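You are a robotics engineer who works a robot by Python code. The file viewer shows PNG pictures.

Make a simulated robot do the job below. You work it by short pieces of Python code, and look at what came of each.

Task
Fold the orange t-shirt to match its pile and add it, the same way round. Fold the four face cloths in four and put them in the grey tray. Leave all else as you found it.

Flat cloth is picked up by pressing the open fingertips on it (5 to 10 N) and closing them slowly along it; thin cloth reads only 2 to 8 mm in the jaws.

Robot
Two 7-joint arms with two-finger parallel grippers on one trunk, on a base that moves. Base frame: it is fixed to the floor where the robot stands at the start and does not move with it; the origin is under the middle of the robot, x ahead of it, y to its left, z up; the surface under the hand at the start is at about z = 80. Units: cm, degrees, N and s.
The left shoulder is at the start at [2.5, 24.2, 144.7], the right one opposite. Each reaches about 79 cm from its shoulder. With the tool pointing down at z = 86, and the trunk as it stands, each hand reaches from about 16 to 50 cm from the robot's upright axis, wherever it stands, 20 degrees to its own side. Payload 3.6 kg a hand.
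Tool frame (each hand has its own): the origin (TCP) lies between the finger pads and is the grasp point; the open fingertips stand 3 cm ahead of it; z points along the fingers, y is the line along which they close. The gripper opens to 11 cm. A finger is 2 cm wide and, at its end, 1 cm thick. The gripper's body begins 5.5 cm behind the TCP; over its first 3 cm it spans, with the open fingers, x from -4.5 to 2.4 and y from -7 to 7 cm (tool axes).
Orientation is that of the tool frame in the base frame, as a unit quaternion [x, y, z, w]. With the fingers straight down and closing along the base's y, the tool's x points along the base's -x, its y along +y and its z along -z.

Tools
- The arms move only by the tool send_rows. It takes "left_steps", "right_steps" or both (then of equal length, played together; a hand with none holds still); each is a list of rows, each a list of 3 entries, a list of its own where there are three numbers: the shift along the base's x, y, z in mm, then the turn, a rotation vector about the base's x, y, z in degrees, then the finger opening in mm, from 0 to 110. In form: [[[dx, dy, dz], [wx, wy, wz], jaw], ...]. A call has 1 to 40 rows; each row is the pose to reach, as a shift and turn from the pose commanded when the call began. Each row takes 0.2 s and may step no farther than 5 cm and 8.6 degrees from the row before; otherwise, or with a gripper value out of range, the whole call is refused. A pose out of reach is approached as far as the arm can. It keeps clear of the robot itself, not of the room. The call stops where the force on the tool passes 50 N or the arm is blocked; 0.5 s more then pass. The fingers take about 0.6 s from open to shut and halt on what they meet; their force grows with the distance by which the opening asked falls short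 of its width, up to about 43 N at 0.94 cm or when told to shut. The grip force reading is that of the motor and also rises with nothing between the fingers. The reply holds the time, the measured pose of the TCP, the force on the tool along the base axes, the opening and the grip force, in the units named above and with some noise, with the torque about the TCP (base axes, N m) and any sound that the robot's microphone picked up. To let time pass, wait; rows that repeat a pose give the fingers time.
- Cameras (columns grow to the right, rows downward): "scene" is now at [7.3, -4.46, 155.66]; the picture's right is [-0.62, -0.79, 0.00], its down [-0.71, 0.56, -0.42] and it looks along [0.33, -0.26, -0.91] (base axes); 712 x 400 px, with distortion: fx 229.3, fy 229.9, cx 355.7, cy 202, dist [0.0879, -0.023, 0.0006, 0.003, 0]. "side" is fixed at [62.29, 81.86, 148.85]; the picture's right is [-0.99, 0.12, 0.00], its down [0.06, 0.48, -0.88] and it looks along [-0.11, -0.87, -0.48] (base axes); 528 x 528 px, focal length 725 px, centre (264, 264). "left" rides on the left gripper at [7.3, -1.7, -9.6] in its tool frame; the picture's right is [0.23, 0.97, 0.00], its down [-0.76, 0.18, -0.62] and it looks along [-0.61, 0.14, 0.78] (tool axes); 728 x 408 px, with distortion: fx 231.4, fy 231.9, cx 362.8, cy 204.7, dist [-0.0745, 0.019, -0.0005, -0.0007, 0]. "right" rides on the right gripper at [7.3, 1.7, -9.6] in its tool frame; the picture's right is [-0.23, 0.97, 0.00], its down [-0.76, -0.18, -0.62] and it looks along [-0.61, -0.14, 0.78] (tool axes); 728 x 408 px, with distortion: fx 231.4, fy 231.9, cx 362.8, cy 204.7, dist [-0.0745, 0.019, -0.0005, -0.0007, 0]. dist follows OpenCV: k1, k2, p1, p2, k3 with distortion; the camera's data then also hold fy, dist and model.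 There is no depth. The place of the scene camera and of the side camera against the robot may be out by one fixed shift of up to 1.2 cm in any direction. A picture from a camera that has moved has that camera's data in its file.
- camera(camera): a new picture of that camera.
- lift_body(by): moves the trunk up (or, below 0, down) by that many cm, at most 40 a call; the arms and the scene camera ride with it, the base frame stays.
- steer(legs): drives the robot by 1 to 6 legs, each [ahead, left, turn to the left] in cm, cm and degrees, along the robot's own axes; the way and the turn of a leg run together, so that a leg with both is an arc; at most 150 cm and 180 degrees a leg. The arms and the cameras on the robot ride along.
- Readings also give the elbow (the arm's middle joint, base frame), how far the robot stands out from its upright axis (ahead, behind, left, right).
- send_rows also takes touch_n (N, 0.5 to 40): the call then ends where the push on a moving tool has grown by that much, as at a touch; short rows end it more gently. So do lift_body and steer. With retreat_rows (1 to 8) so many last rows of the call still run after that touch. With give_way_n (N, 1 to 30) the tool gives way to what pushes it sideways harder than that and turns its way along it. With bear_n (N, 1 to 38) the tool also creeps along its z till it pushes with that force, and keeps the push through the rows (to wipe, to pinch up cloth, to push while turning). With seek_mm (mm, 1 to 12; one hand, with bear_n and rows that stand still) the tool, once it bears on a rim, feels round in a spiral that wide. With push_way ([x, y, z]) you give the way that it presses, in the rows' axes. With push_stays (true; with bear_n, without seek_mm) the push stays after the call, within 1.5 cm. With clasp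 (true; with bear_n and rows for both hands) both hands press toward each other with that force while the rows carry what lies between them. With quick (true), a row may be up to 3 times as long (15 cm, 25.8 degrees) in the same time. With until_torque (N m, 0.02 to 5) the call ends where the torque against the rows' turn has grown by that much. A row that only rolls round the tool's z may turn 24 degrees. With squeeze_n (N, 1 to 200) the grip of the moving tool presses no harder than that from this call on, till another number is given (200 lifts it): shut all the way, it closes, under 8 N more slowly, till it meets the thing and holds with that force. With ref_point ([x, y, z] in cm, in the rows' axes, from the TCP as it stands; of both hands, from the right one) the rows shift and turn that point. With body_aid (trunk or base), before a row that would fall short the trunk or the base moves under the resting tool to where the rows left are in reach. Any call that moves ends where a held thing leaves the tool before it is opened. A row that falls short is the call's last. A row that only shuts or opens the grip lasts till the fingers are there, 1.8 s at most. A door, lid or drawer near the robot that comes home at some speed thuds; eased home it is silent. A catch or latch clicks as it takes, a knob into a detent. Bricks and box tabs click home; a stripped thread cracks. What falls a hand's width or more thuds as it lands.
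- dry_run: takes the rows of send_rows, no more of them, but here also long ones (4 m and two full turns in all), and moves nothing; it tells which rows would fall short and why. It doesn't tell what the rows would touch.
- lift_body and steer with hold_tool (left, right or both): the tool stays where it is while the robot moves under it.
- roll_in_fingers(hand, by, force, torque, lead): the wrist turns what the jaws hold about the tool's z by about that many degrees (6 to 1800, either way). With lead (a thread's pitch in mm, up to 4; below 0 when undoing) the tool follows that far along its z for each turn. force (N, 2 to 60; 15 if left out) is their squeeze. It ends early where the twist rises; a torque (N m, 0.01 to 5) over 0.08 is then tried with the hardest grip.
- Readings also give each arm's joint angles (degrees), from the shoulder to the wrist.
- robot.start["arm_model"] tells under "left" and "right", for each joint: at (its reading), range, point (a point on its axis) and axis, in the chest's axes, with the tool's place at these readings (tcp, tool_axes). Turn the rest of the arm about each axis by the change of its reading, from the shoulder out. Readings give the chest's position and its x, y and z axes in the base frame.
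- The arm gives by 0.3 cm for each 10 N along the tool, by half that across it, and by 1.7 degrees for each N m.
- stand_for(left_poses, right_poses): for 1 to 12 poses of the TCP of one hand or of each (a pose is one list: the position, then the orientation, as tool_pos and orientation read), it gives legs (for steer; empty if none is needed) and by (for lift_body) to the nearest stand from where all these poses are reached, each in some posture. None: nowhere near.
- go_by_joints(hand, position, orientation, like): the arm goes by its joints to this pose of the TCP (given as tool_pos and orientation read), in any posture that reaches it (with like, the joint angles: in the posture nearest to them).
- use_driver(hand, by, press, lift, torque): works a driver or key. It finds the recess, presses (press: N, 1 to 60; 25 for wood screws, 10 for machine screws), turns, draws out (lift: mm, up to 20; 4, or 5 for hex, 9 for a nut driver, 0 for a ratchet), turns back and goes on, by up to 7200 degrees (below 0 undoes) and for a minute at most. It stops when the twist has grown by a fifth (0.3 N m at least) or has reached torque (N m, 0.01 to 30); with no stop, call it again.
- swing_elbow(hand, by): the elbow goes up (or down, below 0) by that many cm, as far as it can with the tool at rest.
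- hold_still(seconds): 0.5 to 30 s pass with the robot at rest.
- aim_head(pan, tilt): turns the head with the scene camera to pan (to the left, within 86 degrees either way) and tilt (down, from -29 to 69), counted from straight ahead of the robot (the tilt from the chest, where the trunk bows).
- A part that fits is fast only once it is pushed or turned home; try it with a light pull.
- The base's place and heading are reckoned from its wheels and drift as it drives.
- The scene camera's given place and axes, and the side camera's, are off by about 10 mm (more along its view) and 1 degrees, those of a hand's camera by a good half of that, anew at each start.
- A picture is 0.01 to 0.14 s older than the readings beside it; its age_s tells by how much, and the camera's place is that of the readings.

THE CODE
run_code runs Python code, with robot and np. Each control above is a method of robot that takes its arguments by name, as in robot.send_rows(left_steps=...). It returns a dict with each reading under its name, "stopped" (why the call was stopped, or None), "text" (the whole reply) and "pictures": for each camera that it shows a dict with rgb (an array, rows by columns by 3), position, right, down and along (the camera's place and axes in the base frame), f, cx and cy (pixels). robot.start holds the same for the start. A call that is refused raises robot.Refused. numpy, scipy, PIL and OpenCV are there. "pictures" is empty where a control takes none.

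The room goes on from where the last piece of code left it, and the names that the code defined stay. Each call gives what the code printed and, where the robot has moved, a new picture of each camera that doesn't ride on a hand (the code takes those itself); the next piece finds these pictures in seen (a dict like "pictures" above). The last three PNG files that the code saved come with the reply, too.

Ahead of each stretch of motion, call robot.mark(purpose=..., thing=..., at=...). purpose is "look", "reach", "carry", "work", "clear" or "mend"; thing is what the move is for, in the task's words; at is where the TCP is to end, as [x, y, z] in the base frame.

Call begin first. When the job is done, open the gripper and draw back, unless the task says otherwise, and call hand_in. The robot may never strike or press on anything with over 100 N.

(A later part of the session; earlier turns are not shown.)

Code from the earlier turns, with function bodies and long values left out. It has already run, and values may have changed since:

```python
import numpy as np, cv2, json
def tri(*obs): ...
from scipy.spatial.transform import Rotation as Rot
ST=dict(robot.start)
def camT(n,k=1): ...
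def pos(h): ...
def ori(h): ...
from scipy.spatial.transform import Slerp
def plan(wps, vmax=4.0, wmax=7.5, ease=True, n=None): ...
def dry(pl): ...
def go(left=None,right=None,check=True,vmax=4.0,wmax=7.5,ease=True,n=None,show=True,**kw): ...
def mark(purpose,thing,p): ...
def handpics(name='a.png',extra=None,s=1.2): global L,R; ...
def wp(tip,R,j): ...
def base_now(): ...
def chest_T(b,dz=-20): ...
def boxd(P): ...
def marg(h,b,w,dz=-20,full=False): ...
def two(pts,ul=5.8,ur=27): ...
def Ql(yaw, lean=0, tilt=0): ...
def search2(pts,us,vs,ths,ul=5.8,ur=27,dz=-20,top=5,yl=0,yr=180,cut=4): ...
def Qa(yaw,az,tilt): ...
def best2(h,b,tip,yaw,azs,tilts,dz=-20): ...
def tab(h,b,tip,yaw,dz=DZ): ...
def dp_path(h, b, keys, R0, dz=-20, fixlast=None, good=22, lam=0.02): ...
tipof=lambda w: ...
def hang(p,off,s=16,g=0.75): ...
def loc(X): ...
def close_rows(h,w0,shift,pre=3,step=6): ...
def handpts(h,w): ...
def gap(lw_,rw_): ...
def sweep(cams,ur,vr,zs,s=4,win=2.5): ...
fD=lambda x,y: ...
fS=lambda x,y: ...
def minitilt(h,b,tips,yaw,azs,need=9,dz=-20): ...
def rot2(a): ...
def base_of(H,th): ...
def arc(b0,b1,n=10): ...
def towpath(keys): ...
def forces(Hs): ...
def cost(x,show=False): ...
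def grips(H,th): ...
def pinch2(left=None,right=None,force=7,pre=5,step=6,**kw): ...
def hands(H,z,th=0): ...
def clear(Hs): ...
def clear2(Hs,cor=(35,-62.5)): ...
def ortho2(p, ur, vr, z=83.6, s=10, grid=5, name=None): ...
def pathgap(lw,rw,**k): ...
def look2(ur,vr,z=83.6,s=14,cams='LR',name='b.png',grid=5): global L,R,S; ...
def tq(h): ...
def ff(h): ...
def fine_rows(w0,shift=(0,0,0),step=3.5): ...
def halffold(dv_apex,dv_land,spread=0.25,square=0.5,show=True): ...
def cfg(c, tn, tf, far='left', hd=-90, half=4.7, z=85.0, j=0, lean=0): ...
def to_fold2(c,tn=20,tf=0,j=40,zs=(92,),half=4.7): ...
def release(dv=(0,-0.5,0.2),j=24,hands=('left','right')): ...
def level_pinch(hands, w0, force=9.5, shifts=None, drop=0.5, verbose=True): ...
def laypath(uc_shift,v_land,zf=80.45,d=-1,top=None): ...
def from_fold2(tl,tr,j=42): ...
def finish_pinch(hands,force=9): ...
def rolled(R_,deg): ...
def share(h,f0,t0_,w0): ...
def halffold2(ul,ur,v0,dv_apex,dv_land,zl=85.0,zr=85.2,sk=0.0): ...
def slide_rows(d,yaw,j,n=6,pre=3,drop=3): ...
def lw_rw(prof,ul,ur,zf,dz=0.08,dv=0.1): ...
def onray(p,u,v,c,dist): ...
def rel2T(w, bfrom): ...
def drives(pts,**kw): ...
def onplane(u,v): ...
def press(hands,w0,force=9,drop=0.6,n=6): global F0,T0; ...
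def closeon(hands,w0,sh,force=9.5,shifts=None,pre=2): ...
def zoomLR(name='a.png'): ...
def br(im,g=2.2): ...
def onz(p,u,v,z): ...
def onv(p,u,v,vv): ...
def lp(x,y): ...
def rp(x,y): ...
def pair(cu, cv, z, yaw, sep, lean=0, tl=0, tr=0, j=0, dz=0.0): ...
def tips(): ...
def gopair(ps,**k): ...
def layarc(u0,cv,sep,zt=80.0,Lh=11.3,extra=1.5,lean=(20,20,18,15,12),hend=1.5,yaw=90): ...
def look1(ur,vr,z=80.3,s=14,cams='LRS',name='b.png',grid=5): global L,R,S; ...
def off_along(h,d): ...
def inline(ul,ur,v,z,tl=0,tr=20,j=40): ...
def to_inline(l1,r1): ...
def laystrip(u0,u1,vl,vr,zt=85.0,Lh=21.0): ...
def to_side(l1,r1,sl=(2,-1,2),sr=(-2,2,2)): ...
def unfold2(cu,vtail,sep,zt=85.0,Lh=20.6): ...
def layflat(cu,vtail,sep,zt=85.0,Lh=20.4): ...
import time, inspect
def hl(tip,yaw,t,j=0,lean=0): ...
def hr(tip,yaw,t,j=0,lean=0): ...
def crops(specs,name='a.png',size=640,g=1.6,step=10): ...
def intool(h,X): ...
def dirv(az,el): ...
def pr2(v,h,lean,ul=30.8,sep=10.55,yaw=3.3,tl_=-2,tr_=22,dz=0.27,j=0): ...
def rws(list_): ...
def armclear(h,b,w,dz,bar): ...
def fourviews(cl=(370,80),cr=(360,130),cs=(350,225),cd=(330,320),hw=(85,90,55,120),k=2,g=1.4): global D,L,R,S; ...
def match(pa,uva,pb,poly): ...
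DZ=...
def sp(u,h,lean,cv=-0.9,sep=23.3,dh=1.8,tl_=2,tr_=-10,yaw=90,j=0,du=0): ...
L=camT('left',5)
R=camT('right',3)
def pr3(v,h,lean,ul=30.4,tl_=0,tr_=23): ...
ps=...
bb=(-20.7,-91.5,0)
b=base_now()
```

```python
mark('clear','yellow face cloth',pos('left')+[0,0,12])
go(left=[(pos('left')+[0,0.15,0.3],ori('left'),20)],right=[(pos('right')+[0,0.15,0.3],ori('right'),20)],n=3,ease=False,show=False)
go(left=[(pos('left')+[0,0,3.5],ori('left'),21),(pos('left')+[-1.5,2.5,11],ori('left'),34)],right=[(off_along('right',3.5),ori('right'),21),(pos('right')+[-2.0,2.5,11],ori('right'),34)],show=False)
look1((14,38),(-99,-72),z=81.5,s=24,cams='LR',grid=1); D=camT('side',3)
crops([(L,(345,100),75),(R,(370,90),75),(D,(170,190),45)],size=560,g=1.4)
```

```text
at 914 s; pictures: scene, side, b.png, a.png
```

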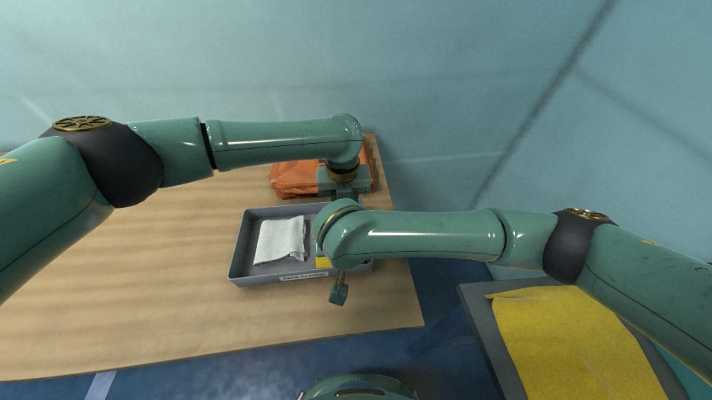

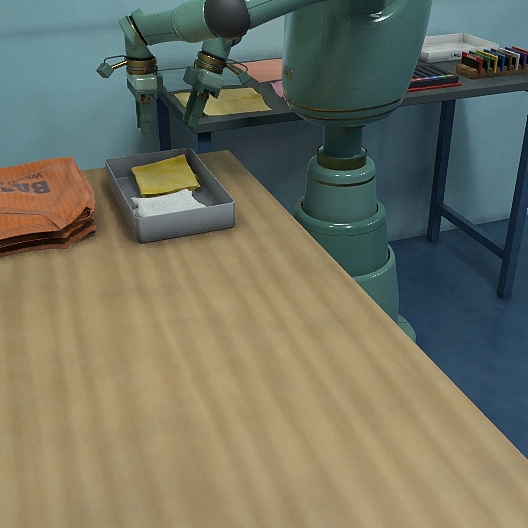

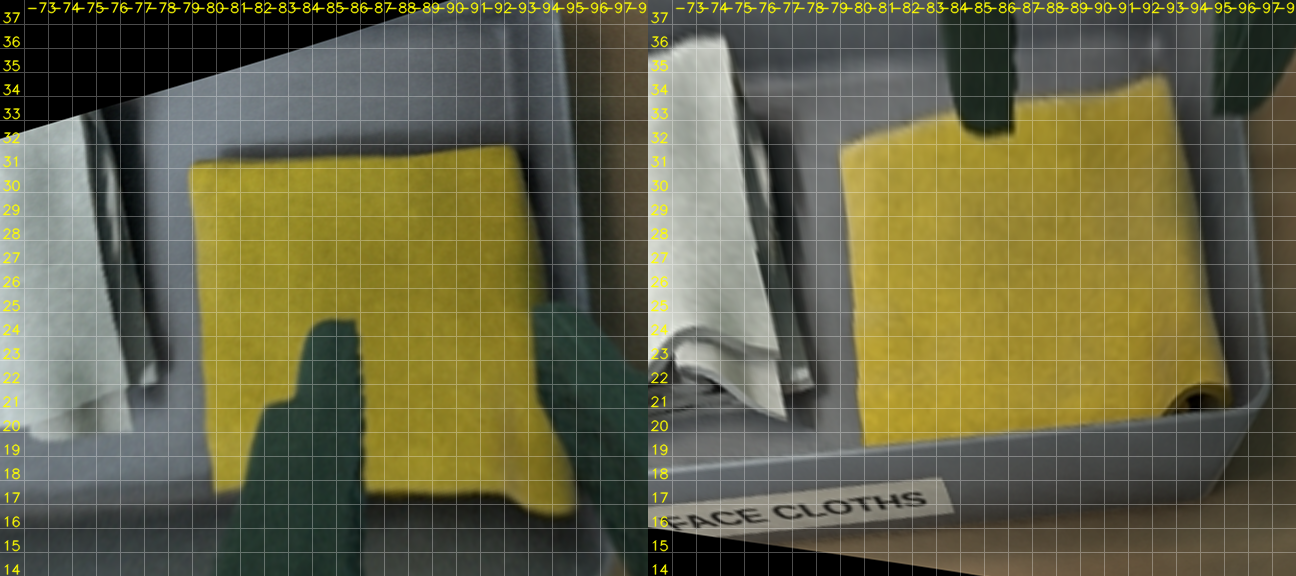

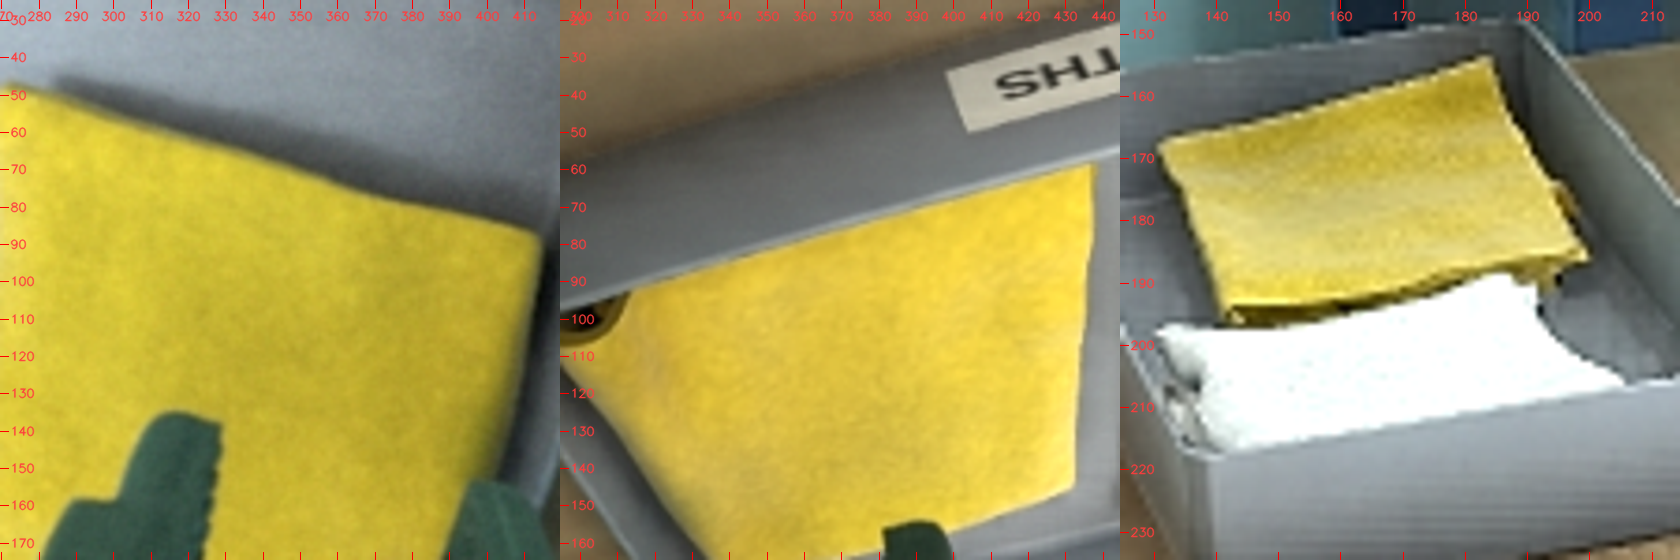

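```python
S=camT('scene',2)
for uv in [(5,382),(150,367),(300,346),(423,326)]: print(uv,np.round(onz(S,*uv,80),1))
for bb in [(-23.5,0,0),(-23.5,5,0),(-23.5,-6,0)]:
    print(bb,[(t,round(marg('left',bb,hl([35,29,80.9],132,-t),-14))) for t in (20,30,38)],[(t,round(marg('left',bb,hl([35.5,27,80.9],58,t),-14))) for t in (20,30,38)])
```

```text
(5, 382) [ -3.4 -19.9  80. ]
(150, 367) [ -1.3 -48.3  80. ]
(300, 346) [  1.1 -79.1  80. ]
(423, 326) [   4.7 -107.7   80. ]
(-23.5, 0, 0) [(20, 10), (30, 12), (38, 12)] [(20, 8), (30, 9), (38, 9)]
(-23.5, 5, 0) [(20, 12), (30, 16), (38, 16)] [(20, 5), (30, 6), (38, 5)]
(-23.5, -6, 0) [(20, 4), (30, 5), (38, 4)] [(20, 8), (30, 11), (38, 11)]
at 914 s; pictures: none, as the robot has not moved
```

```python
B5=(-26,3,0)
l1=rel2T(hl([25,28,92],110,-25,36),B5); r1=rel2T(hr([10,-14,100],72,45,36),B5)
lw=[(0.5*(pos('left')+l1[0])+[1,1,1],Slerp([0,1],Rot.concatenate([ori('left'),l1[1]]))(0.5),36),l1]; rw=[(0.5*(pos('right')+r1[0]),Slerp([0,1],Rot.concatenate([ori('right'),r1[1]]))(0.5),36),r1]
print(pathgap(lw,rw))
mark('reach','blue face cloth',[33,28,84])
go(left=lw,right=rw,show=False)
drives([(-23.5,-50,0),B5])
look1((22,60),(10,50),z=80.4,s=16,cams='LS',grid=2)
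L=camT('left',5); S=camT('scene',5); R=camT('right',3)
handpics()
for uv in [(150,370),(300,355),(500,340)]: print(uv,np.round(onz(S,*uv,80),1))
```

```text
5.2
[[-2.7 41.6  0.1]
 [-2.5 53.   0. ]]
t 924.2 stopped None
  left T [24.47 27.13 94.74] F [1.0, -0.5, -1.0] w 3.47 g 0.1 elb [ -2.2  47.8 122.1] q [69.3, 51.7, -89.0, 84.1, 111.0, -59.9, -28.4]
  right T [  9.33 -18.06 102.11] F [0.2, -1.1, -1.5] w 3.5 g 0.0 elb [-11.3 -52.4 125.7] q [68.2, 73.7, -95.2, 127.6, 94.2, -33.3, -19.0]
  base [-2.26, 0.53, 14.7] [-25.8   1.1] chest [-0.21, 0.73, 130.97] [0.966, 0.2515, -0.0606] out [56.0, 30.0, 53.0, 60.0]
(150, 370) [-7.3 43.9 80. ]
(300, 355) [-5.9 13.2 80. ]
(500, 340) [ -3.  -31.8  80. ]
at 924 s; pictures: scene, side, b.png, a.png
```

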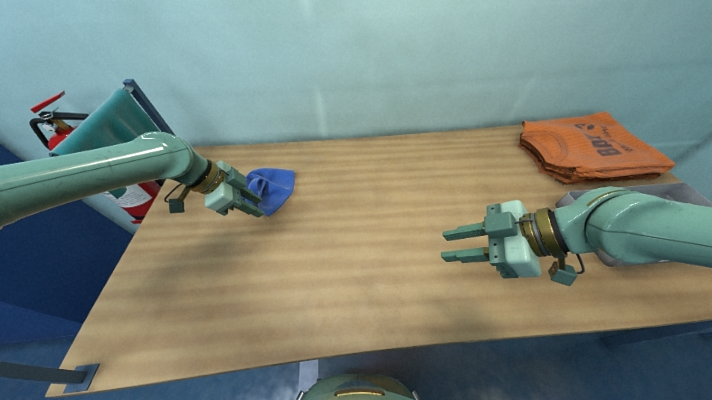

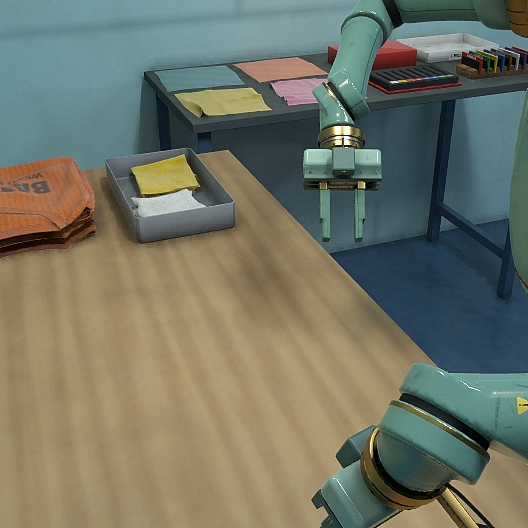

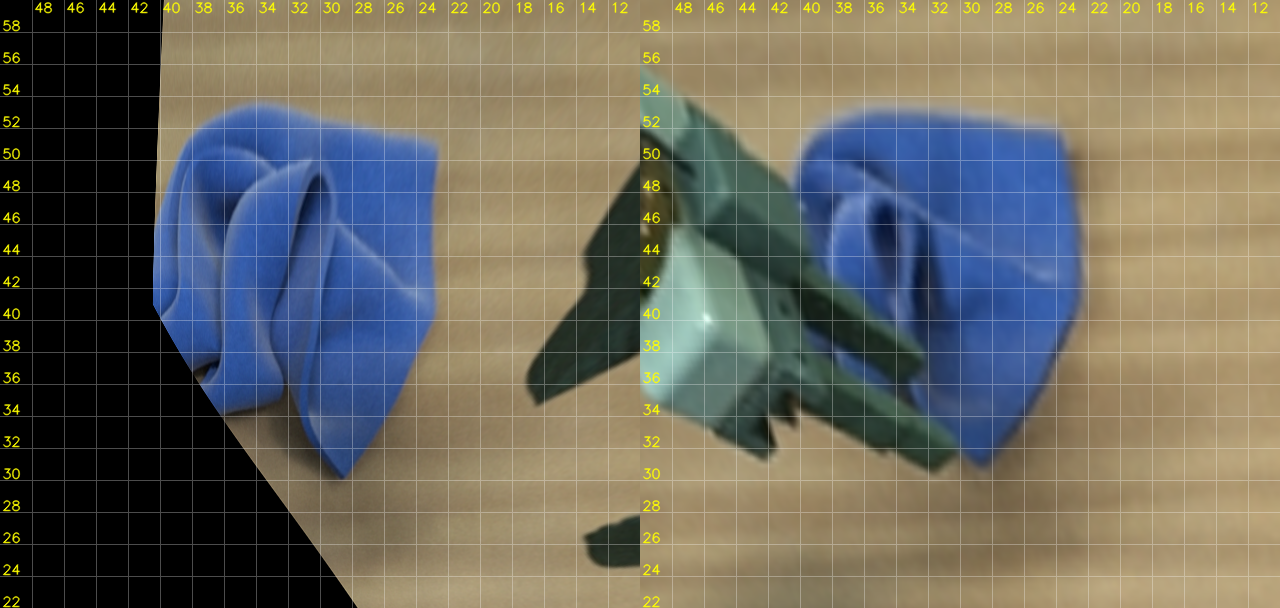

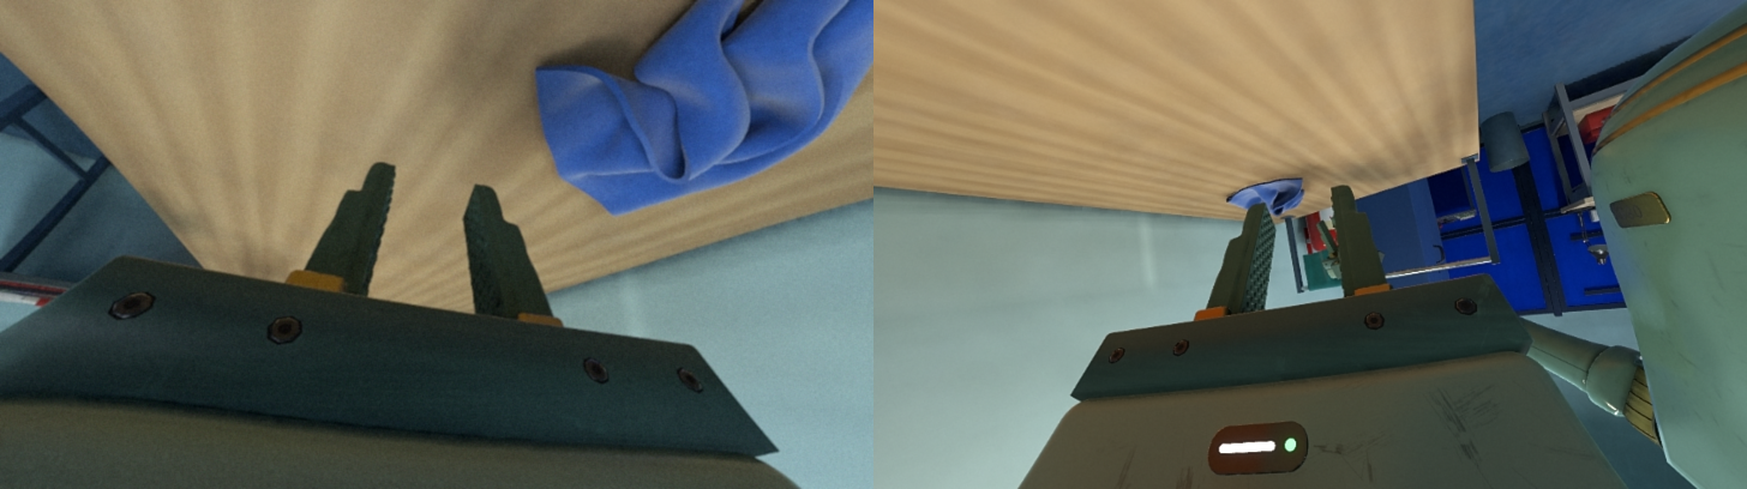

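```python
crops([(L,(520,100),90),(S,(272,192),30)],g=1.7,size=800)
print(tri((L,447,56),(S,269,216.5)))
```

```text
(array([30.66159861, 28.40525787, 79.90812241]), [0.2893786080218716, 0.28937860802187965])
at 924 s; pictures: a.png
```

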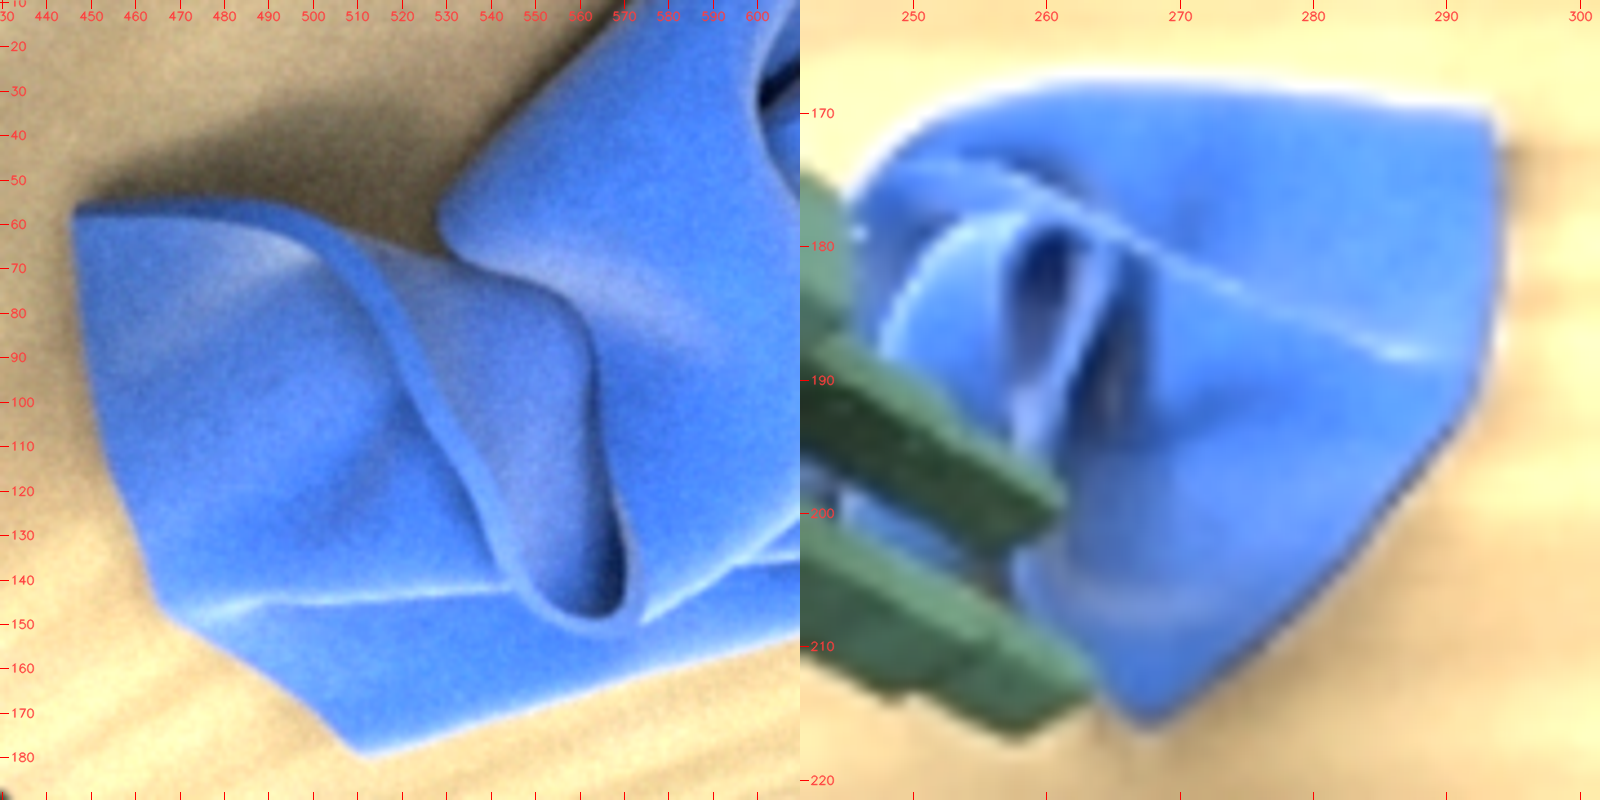

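```python
polyL=[(447,56),(470,55),(490,57),(503,64),(515,82),(530,112),(545,143)]
for uv in [(264,213),(259,207),(257.5,203),(258,195),(261,187)]:
    X,e,q=match(S,uv,L,polyL); print(uv,np.round(X,1),round(e,2),q.round(0))
print([np.round(onz(L,*uv,80.3),1) for uv in [(447,56),(448,75),(450,95),(454,115)]],L['position'])
for yaw in (195,205,215):
    print(yaw,[(t,round(marg('left',base_now(),hl([32.3,28.7,80.9],yaw,-t),DZ))) for t in (20,30,38)])
```

```text
(264, 213) [32.2 30.2 80.2] 0.01 [479.  56.]
(259, 207) [33.2 31.4 82.2] 0.01 [505.  66.]
(257.5, 203) [33.7 31.5 83.6] 0.0 [514.  81.]
(258, 195) [35.6 31.3 85.3] 0.02 [530. 112.]
(261, 187) [38.4 30.8 85.9] 0.01 [543. 139.]
[array([30.1, 28.6, 80.3]), array([31.5, 27.6, 80.3]), array([33.3, 26.3, 80.3]), array([35.5, 25. , 80.3])] [20.15530733 35.21104581 99.88654527]
195 [(20, 22), (30, 30), (38, 33)]
205 [(20, 21), (30, 27), (38, 31)]
215 [(20, 18), (30, 24), (38, 26)]
at 924 s; pictures: none, as the robot has not moved
```

```python
b=base_now()
for yaw in (225,235):
    print(yaw,[(t,marg('left',b,hl([33.5,27.9,80.9],yaw,-t),DZ,True)) for t in (18,24)])
l1=hl([33.3,27.9,84],235,-22,36); lw=[hl([28.5,26.5,90],172,-24,36),l1]
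pl=plan({'left':lw}); print(dry(pl),len(pl['left']))
print([(t,marg('left',b,hl([33.5,27.9,80.9],55,t),DZ,True)) for t in (22,30)])
```

```text
225 [(18, (np.float64(9.838098278325475), array([ 44.,   2., -12.,  44.,  19., -85.,  80.]), array([  0.6,  25.9, 108.3]), np.float64(57.8))), (24, (np.float64(13.071626431761757), array([ 40.,   1., -12.,  49.,  11., -83.,  82.]), array([ -0.9,  25.3, 106.9]), np.float64(57.0)))]
235 [(18, (np.float64(6.5540349294245175), array([ 47.,   1., -12.,  38.,  17., -86.,  91.]), array([  1.9,  25.2, 109.6]), np.float64(58.6))), (24, (np.float64(8.69770257191044), array([ 44.,  -1., -12.,  42.,   9., -85.,  94.]), array([  0.6,  24.4, 108.4]), np.float64(58.1)))]
every row is in reach 19
[(22, (np.float64(8.093451483196503), array([ 45.,  -0., -12.,  41.,  12., -85., -87.]), array([  1. ,  24.7, 108.7]), np.float64(58.3))), (30, (np.float64(9.872880774321544), array([ 41.,  -2., -13.,  44.,   1., -83., -83.]), array([ -0.4,  23.6, 107.5]), np.float64(57.8)))]
at 924 s; pictures: scene, side
```

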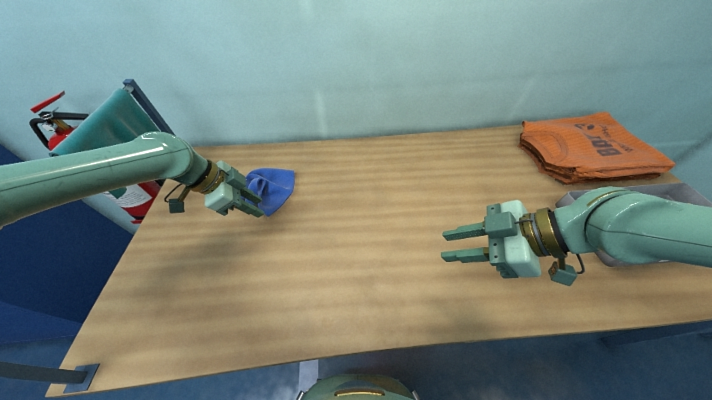

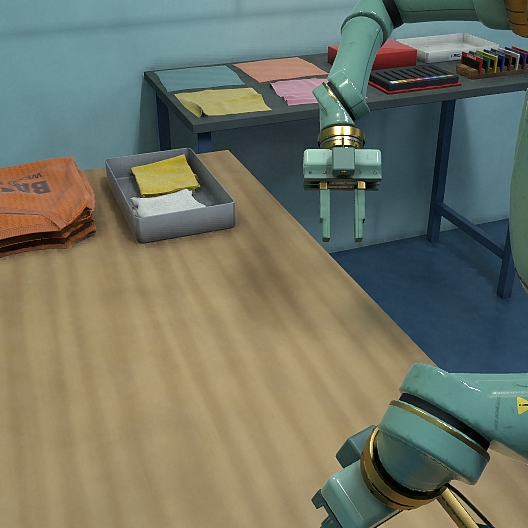

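```python
Rq=rolled(hl([0,0,0],235,-23)[1],0)
l1=wp([33.2,27.6,83.2],Rq,36)
mark('reach','blue face cloth',l1[0])
go(left=[hl([28.5,26,90],172,-24,36),l1])
look1((26,42),(20,36),z=80.35,s=40,cams='LS',grid=1); handpics()
```

```text
t 929.2 stopped None
  left T [32.54 26.74 85.95] F [1.7, -1.5, -2.7] w 3.47 g 0.0 elb [  4.8  32.1 116.1] q [64.5, 18.3, -89.1, 47.4, 71.6, -78.8, 119.8]
  right T [  9.29 -18.05 102.13] F [0.0, -1.0, -1.6] w 3.5 g 0.0 elb [-11.4 -52.5 125.7] q [68.3, 73.7, -95.2, 127.7, 94.3, -33.4, -18.9]
  base [-2.25, 0.5, 14.7] [-25.8   1. ] chest [-0.25, 0.72, 130.93] [0.966, 0.2515, -0.0606] out [63.0, 30.0, 38.0, 60.0]
   {"left joints allow a turn about the tool's z of": [290.0, -50.0]}
at 929 s; pictures: scene, side, b.png, a.png
```

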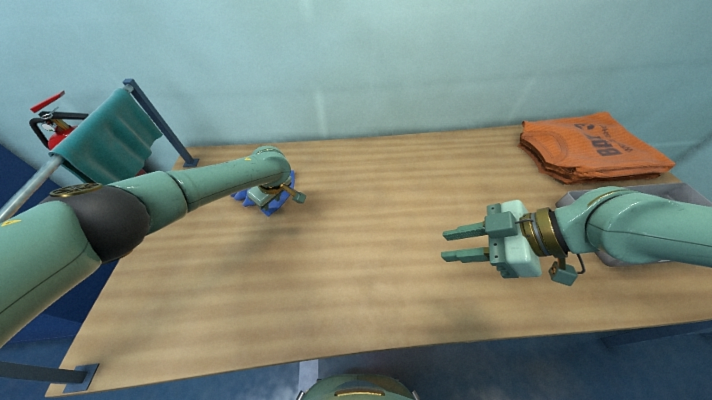

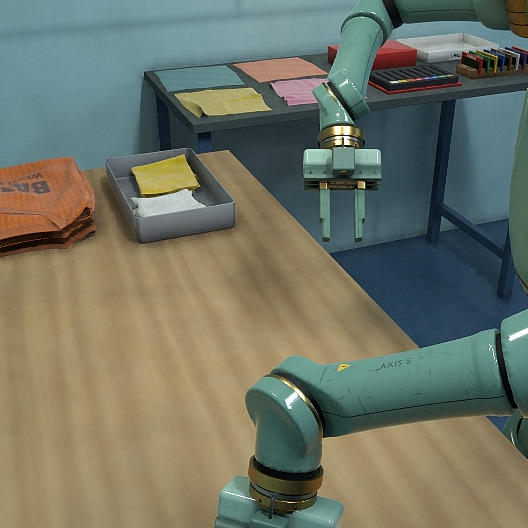

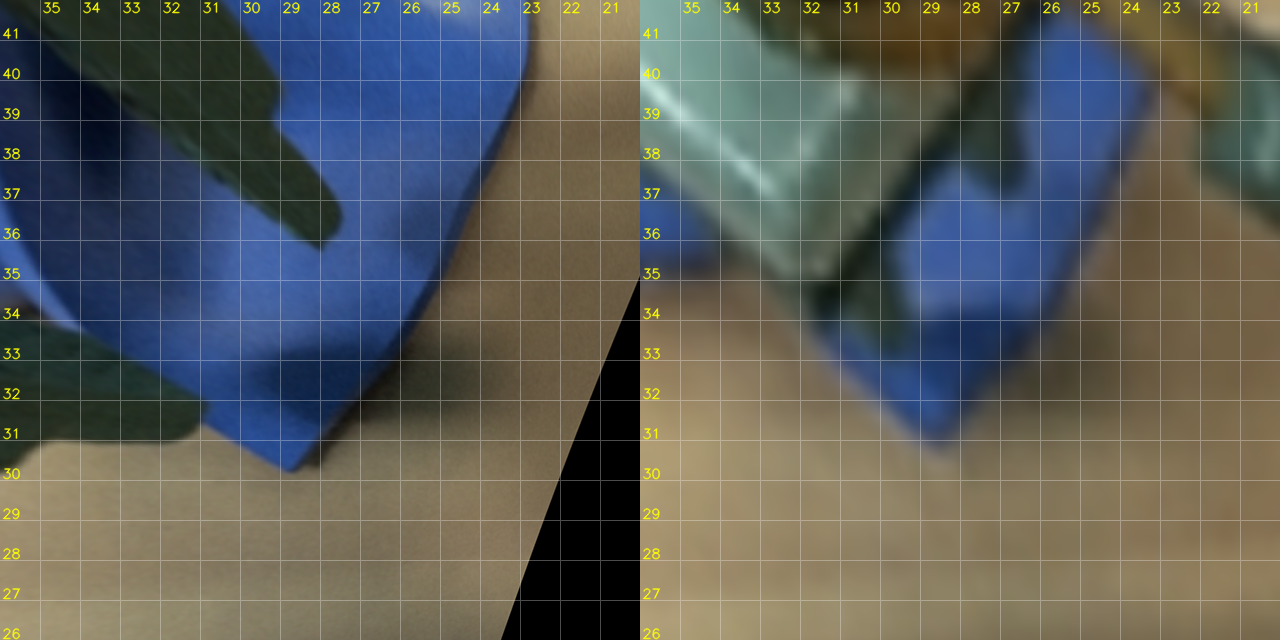

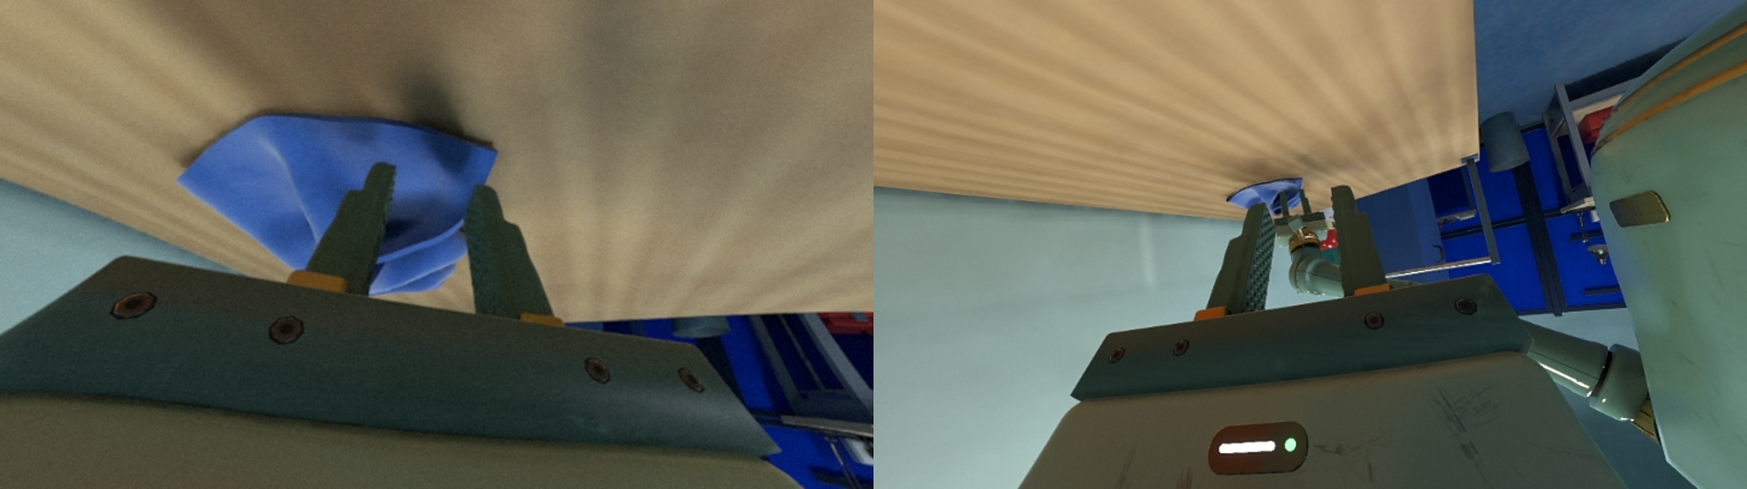

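```python
Rq=hl([0,0,0],233,-22)[1]
go(left=[wp([33.7,27.85,81.35],Rq,36)],n=3,show=False)
sh=press(('left',),36,9,0.7)
closeon(('left',),36,sh)
handpics(); zoomLR('b.png')
```

```text
{'left': (np.float64(11.7), np.float64(0.08), np.float64(83.16))}
stopped None [('left', 0.39, 43.3)] t 936.2
at 936 s; pictures: scene, side, a.png, b.png
```

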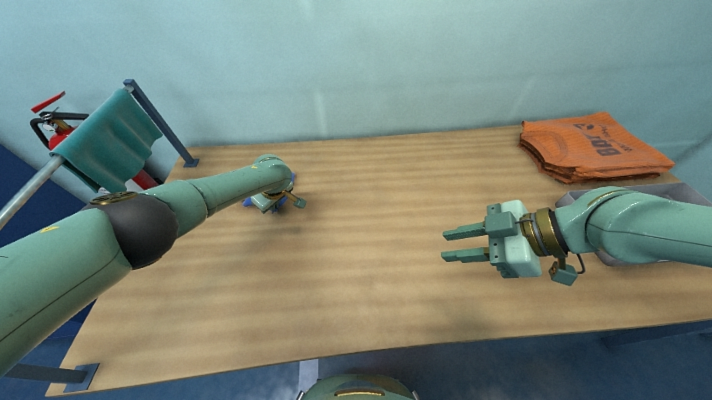

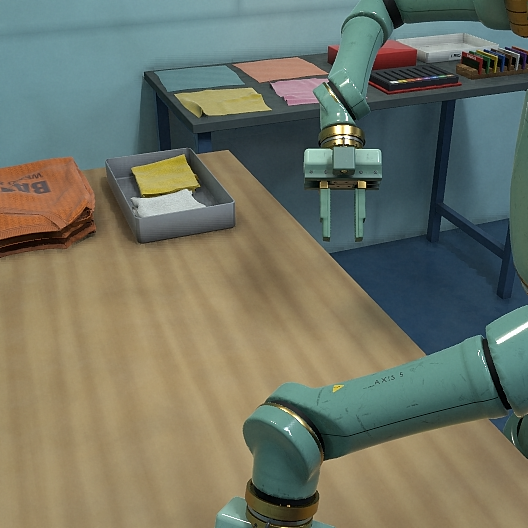

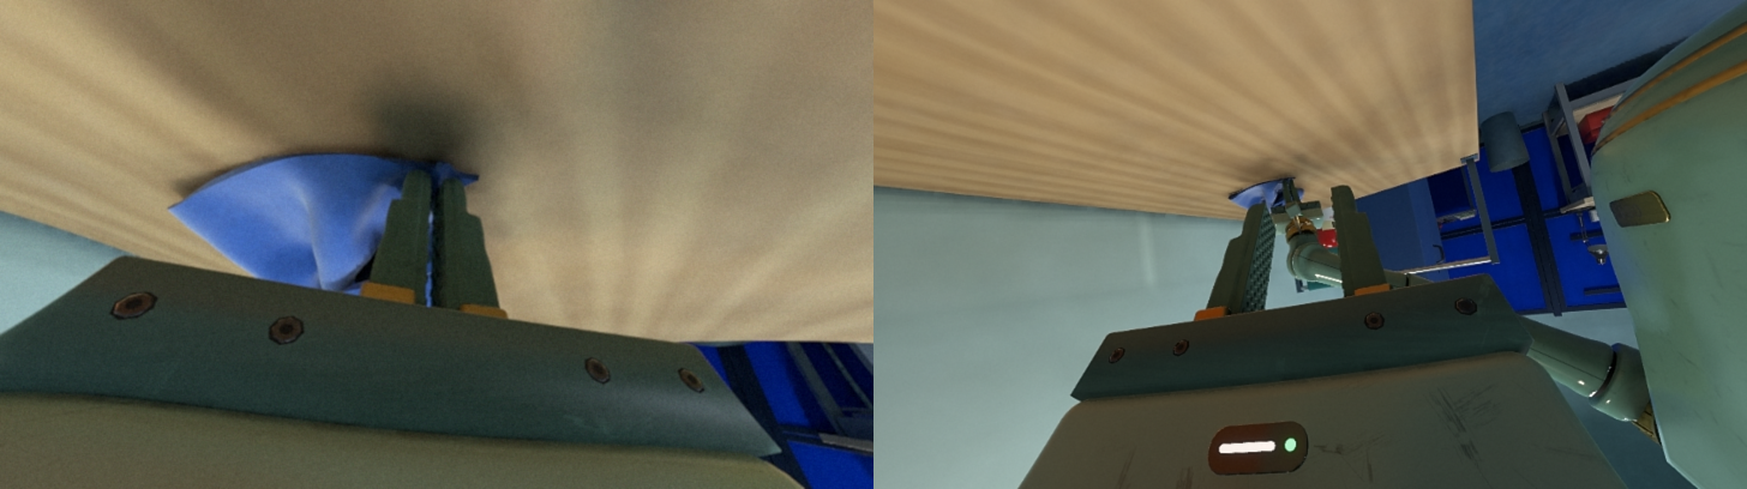

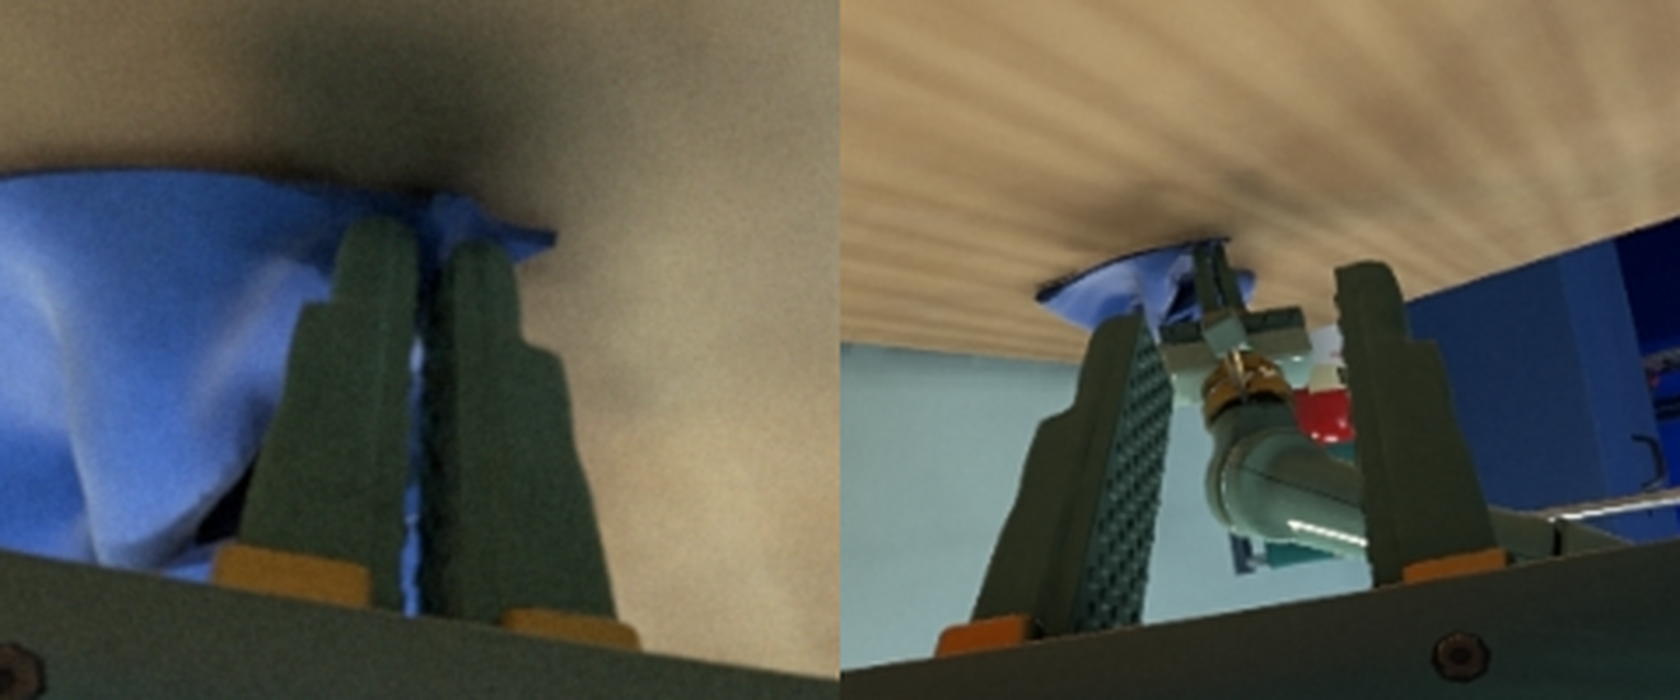

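```python
tl=tips()[0]
lw=[hl(tl+[-0.5,0,4],231,-22),hl([30,25,98],190,-20),hl([23,16,111],125,-15),hl([17,7,116.5],65,-12)]
print([round(marg('left',b,w,DZ)) for w in lw])
mark('work','blue face cloth: lift it by a corner to open it',lw[-1][0])
go(left=lw,vmax=3.2,wmax=7)
for i in range(5): robot.camera(camera='left'); time.sleep(0.7)
fourviews(cl=(360,90),cr=(360,140),cs=(340,215),hw=(90,90,60,130),k=2,g=1.7)
```

```text
[17, 51, 40, 25]
t 942.3 stopped None
  left T [ 17.17   7.69 119.01] F [0.1, -0.1, -0.8] w 0.37 g 43.5 elb [  7.1  36.8 130.4] q [90.7, 27.1, -74.3, 99.3, 137.3, -117.8, -2.3]
  right T [  9.26 -18.03 102.15] F [0.1, -1.1, -1.4] w 3.5 g 0.1 elb [-11.2 -52.4 125.8] q [68.1, 73.6, -95.3, 127.5, 94.2, -33.2, -19.1]
  base [-2.25, 0.5, 14.7] [-25.8   1. ] chest [-0.29, 0.72, 131.08] [0.966, 0.2515, -0.0598] out [50.0, 30.0, 43.0, 60.0]
   {"left joints allow a turn about the tool's z of": [200.0, -220.0]}
at 947 s; pictures: scene, side, a.png
```

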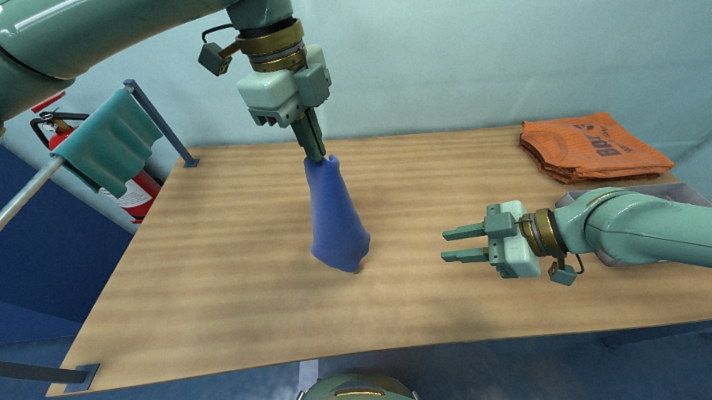

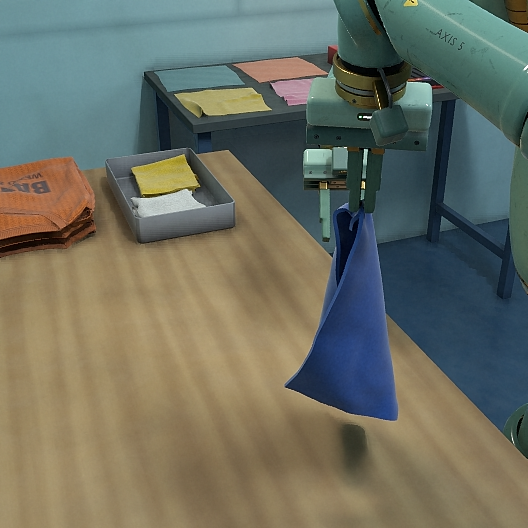

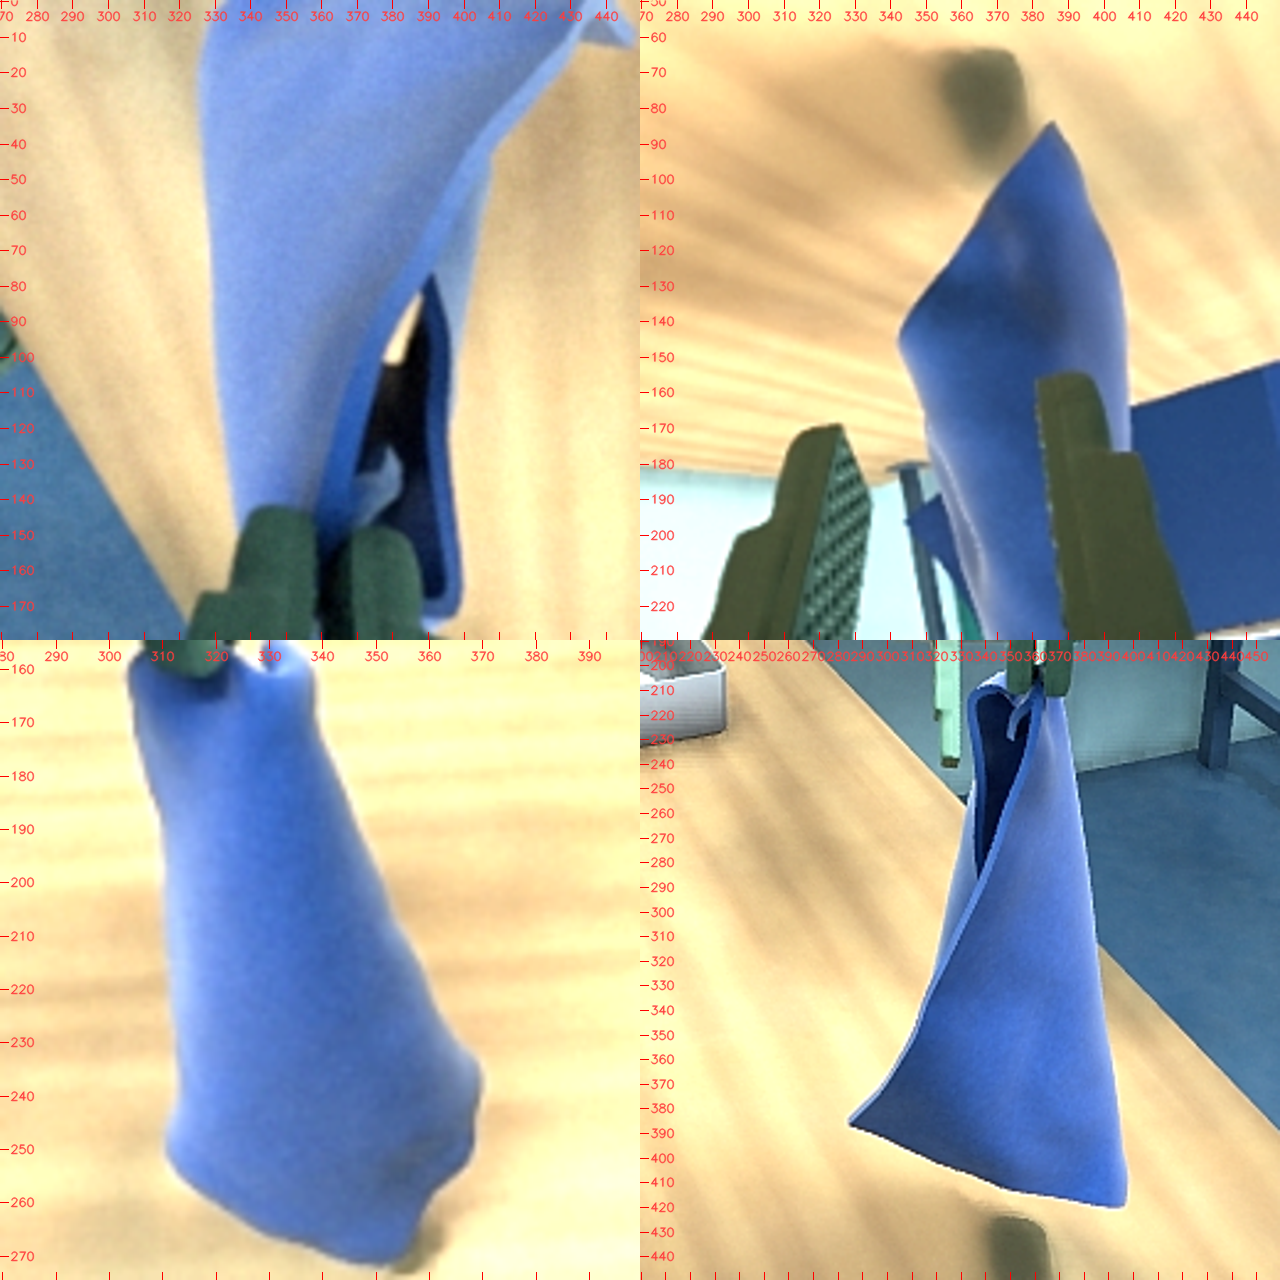

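```python
A=tips()[0]; print(A,tri((R,386,84),(S,355,271)),tri((R,343,146),(S,370,236)))
mark('reach','blue face cloth: next corner',[17,-3,97])
l1=hl(A,-20,-12); r1=hr([14.5,-11,99.5],80,55,34)
print(marg('left',b,l1,DZ),marg('right',b,r1,DZ))
go(left=[l1],right=[r1],wmax=5,show=False)
for i in range(5): robot.camera(camera='left'); time.sleep(0.7)
fourviews(cl=(380,90),cr=(360,130),cs=(340,215),hw=(90,90,60,130),k=2,g=1.7); print(ST['left_joint angles'],ST['right_joint angles'])
```

```text
[ 16.9296952    7.12767144 116.07239245] (array([11.17164515,  0.80507094, 83.52540717]), [0.04068275626433737, 0.04068275626433482]) (array([17.27586965, -3.07235527, 91.75998846]), [0.39132631555767505, 0.3913263155576716])
11.692202593551713 30.54439762589061
[94.8, 16.5, -79.7, 86.7, 153.4, -138.7, -74.3] [61.9, 61.3, -87.5, 112.2, 120.8, -33.4, -49.6]
at 953 s; pictures: scene, side, a.png
```

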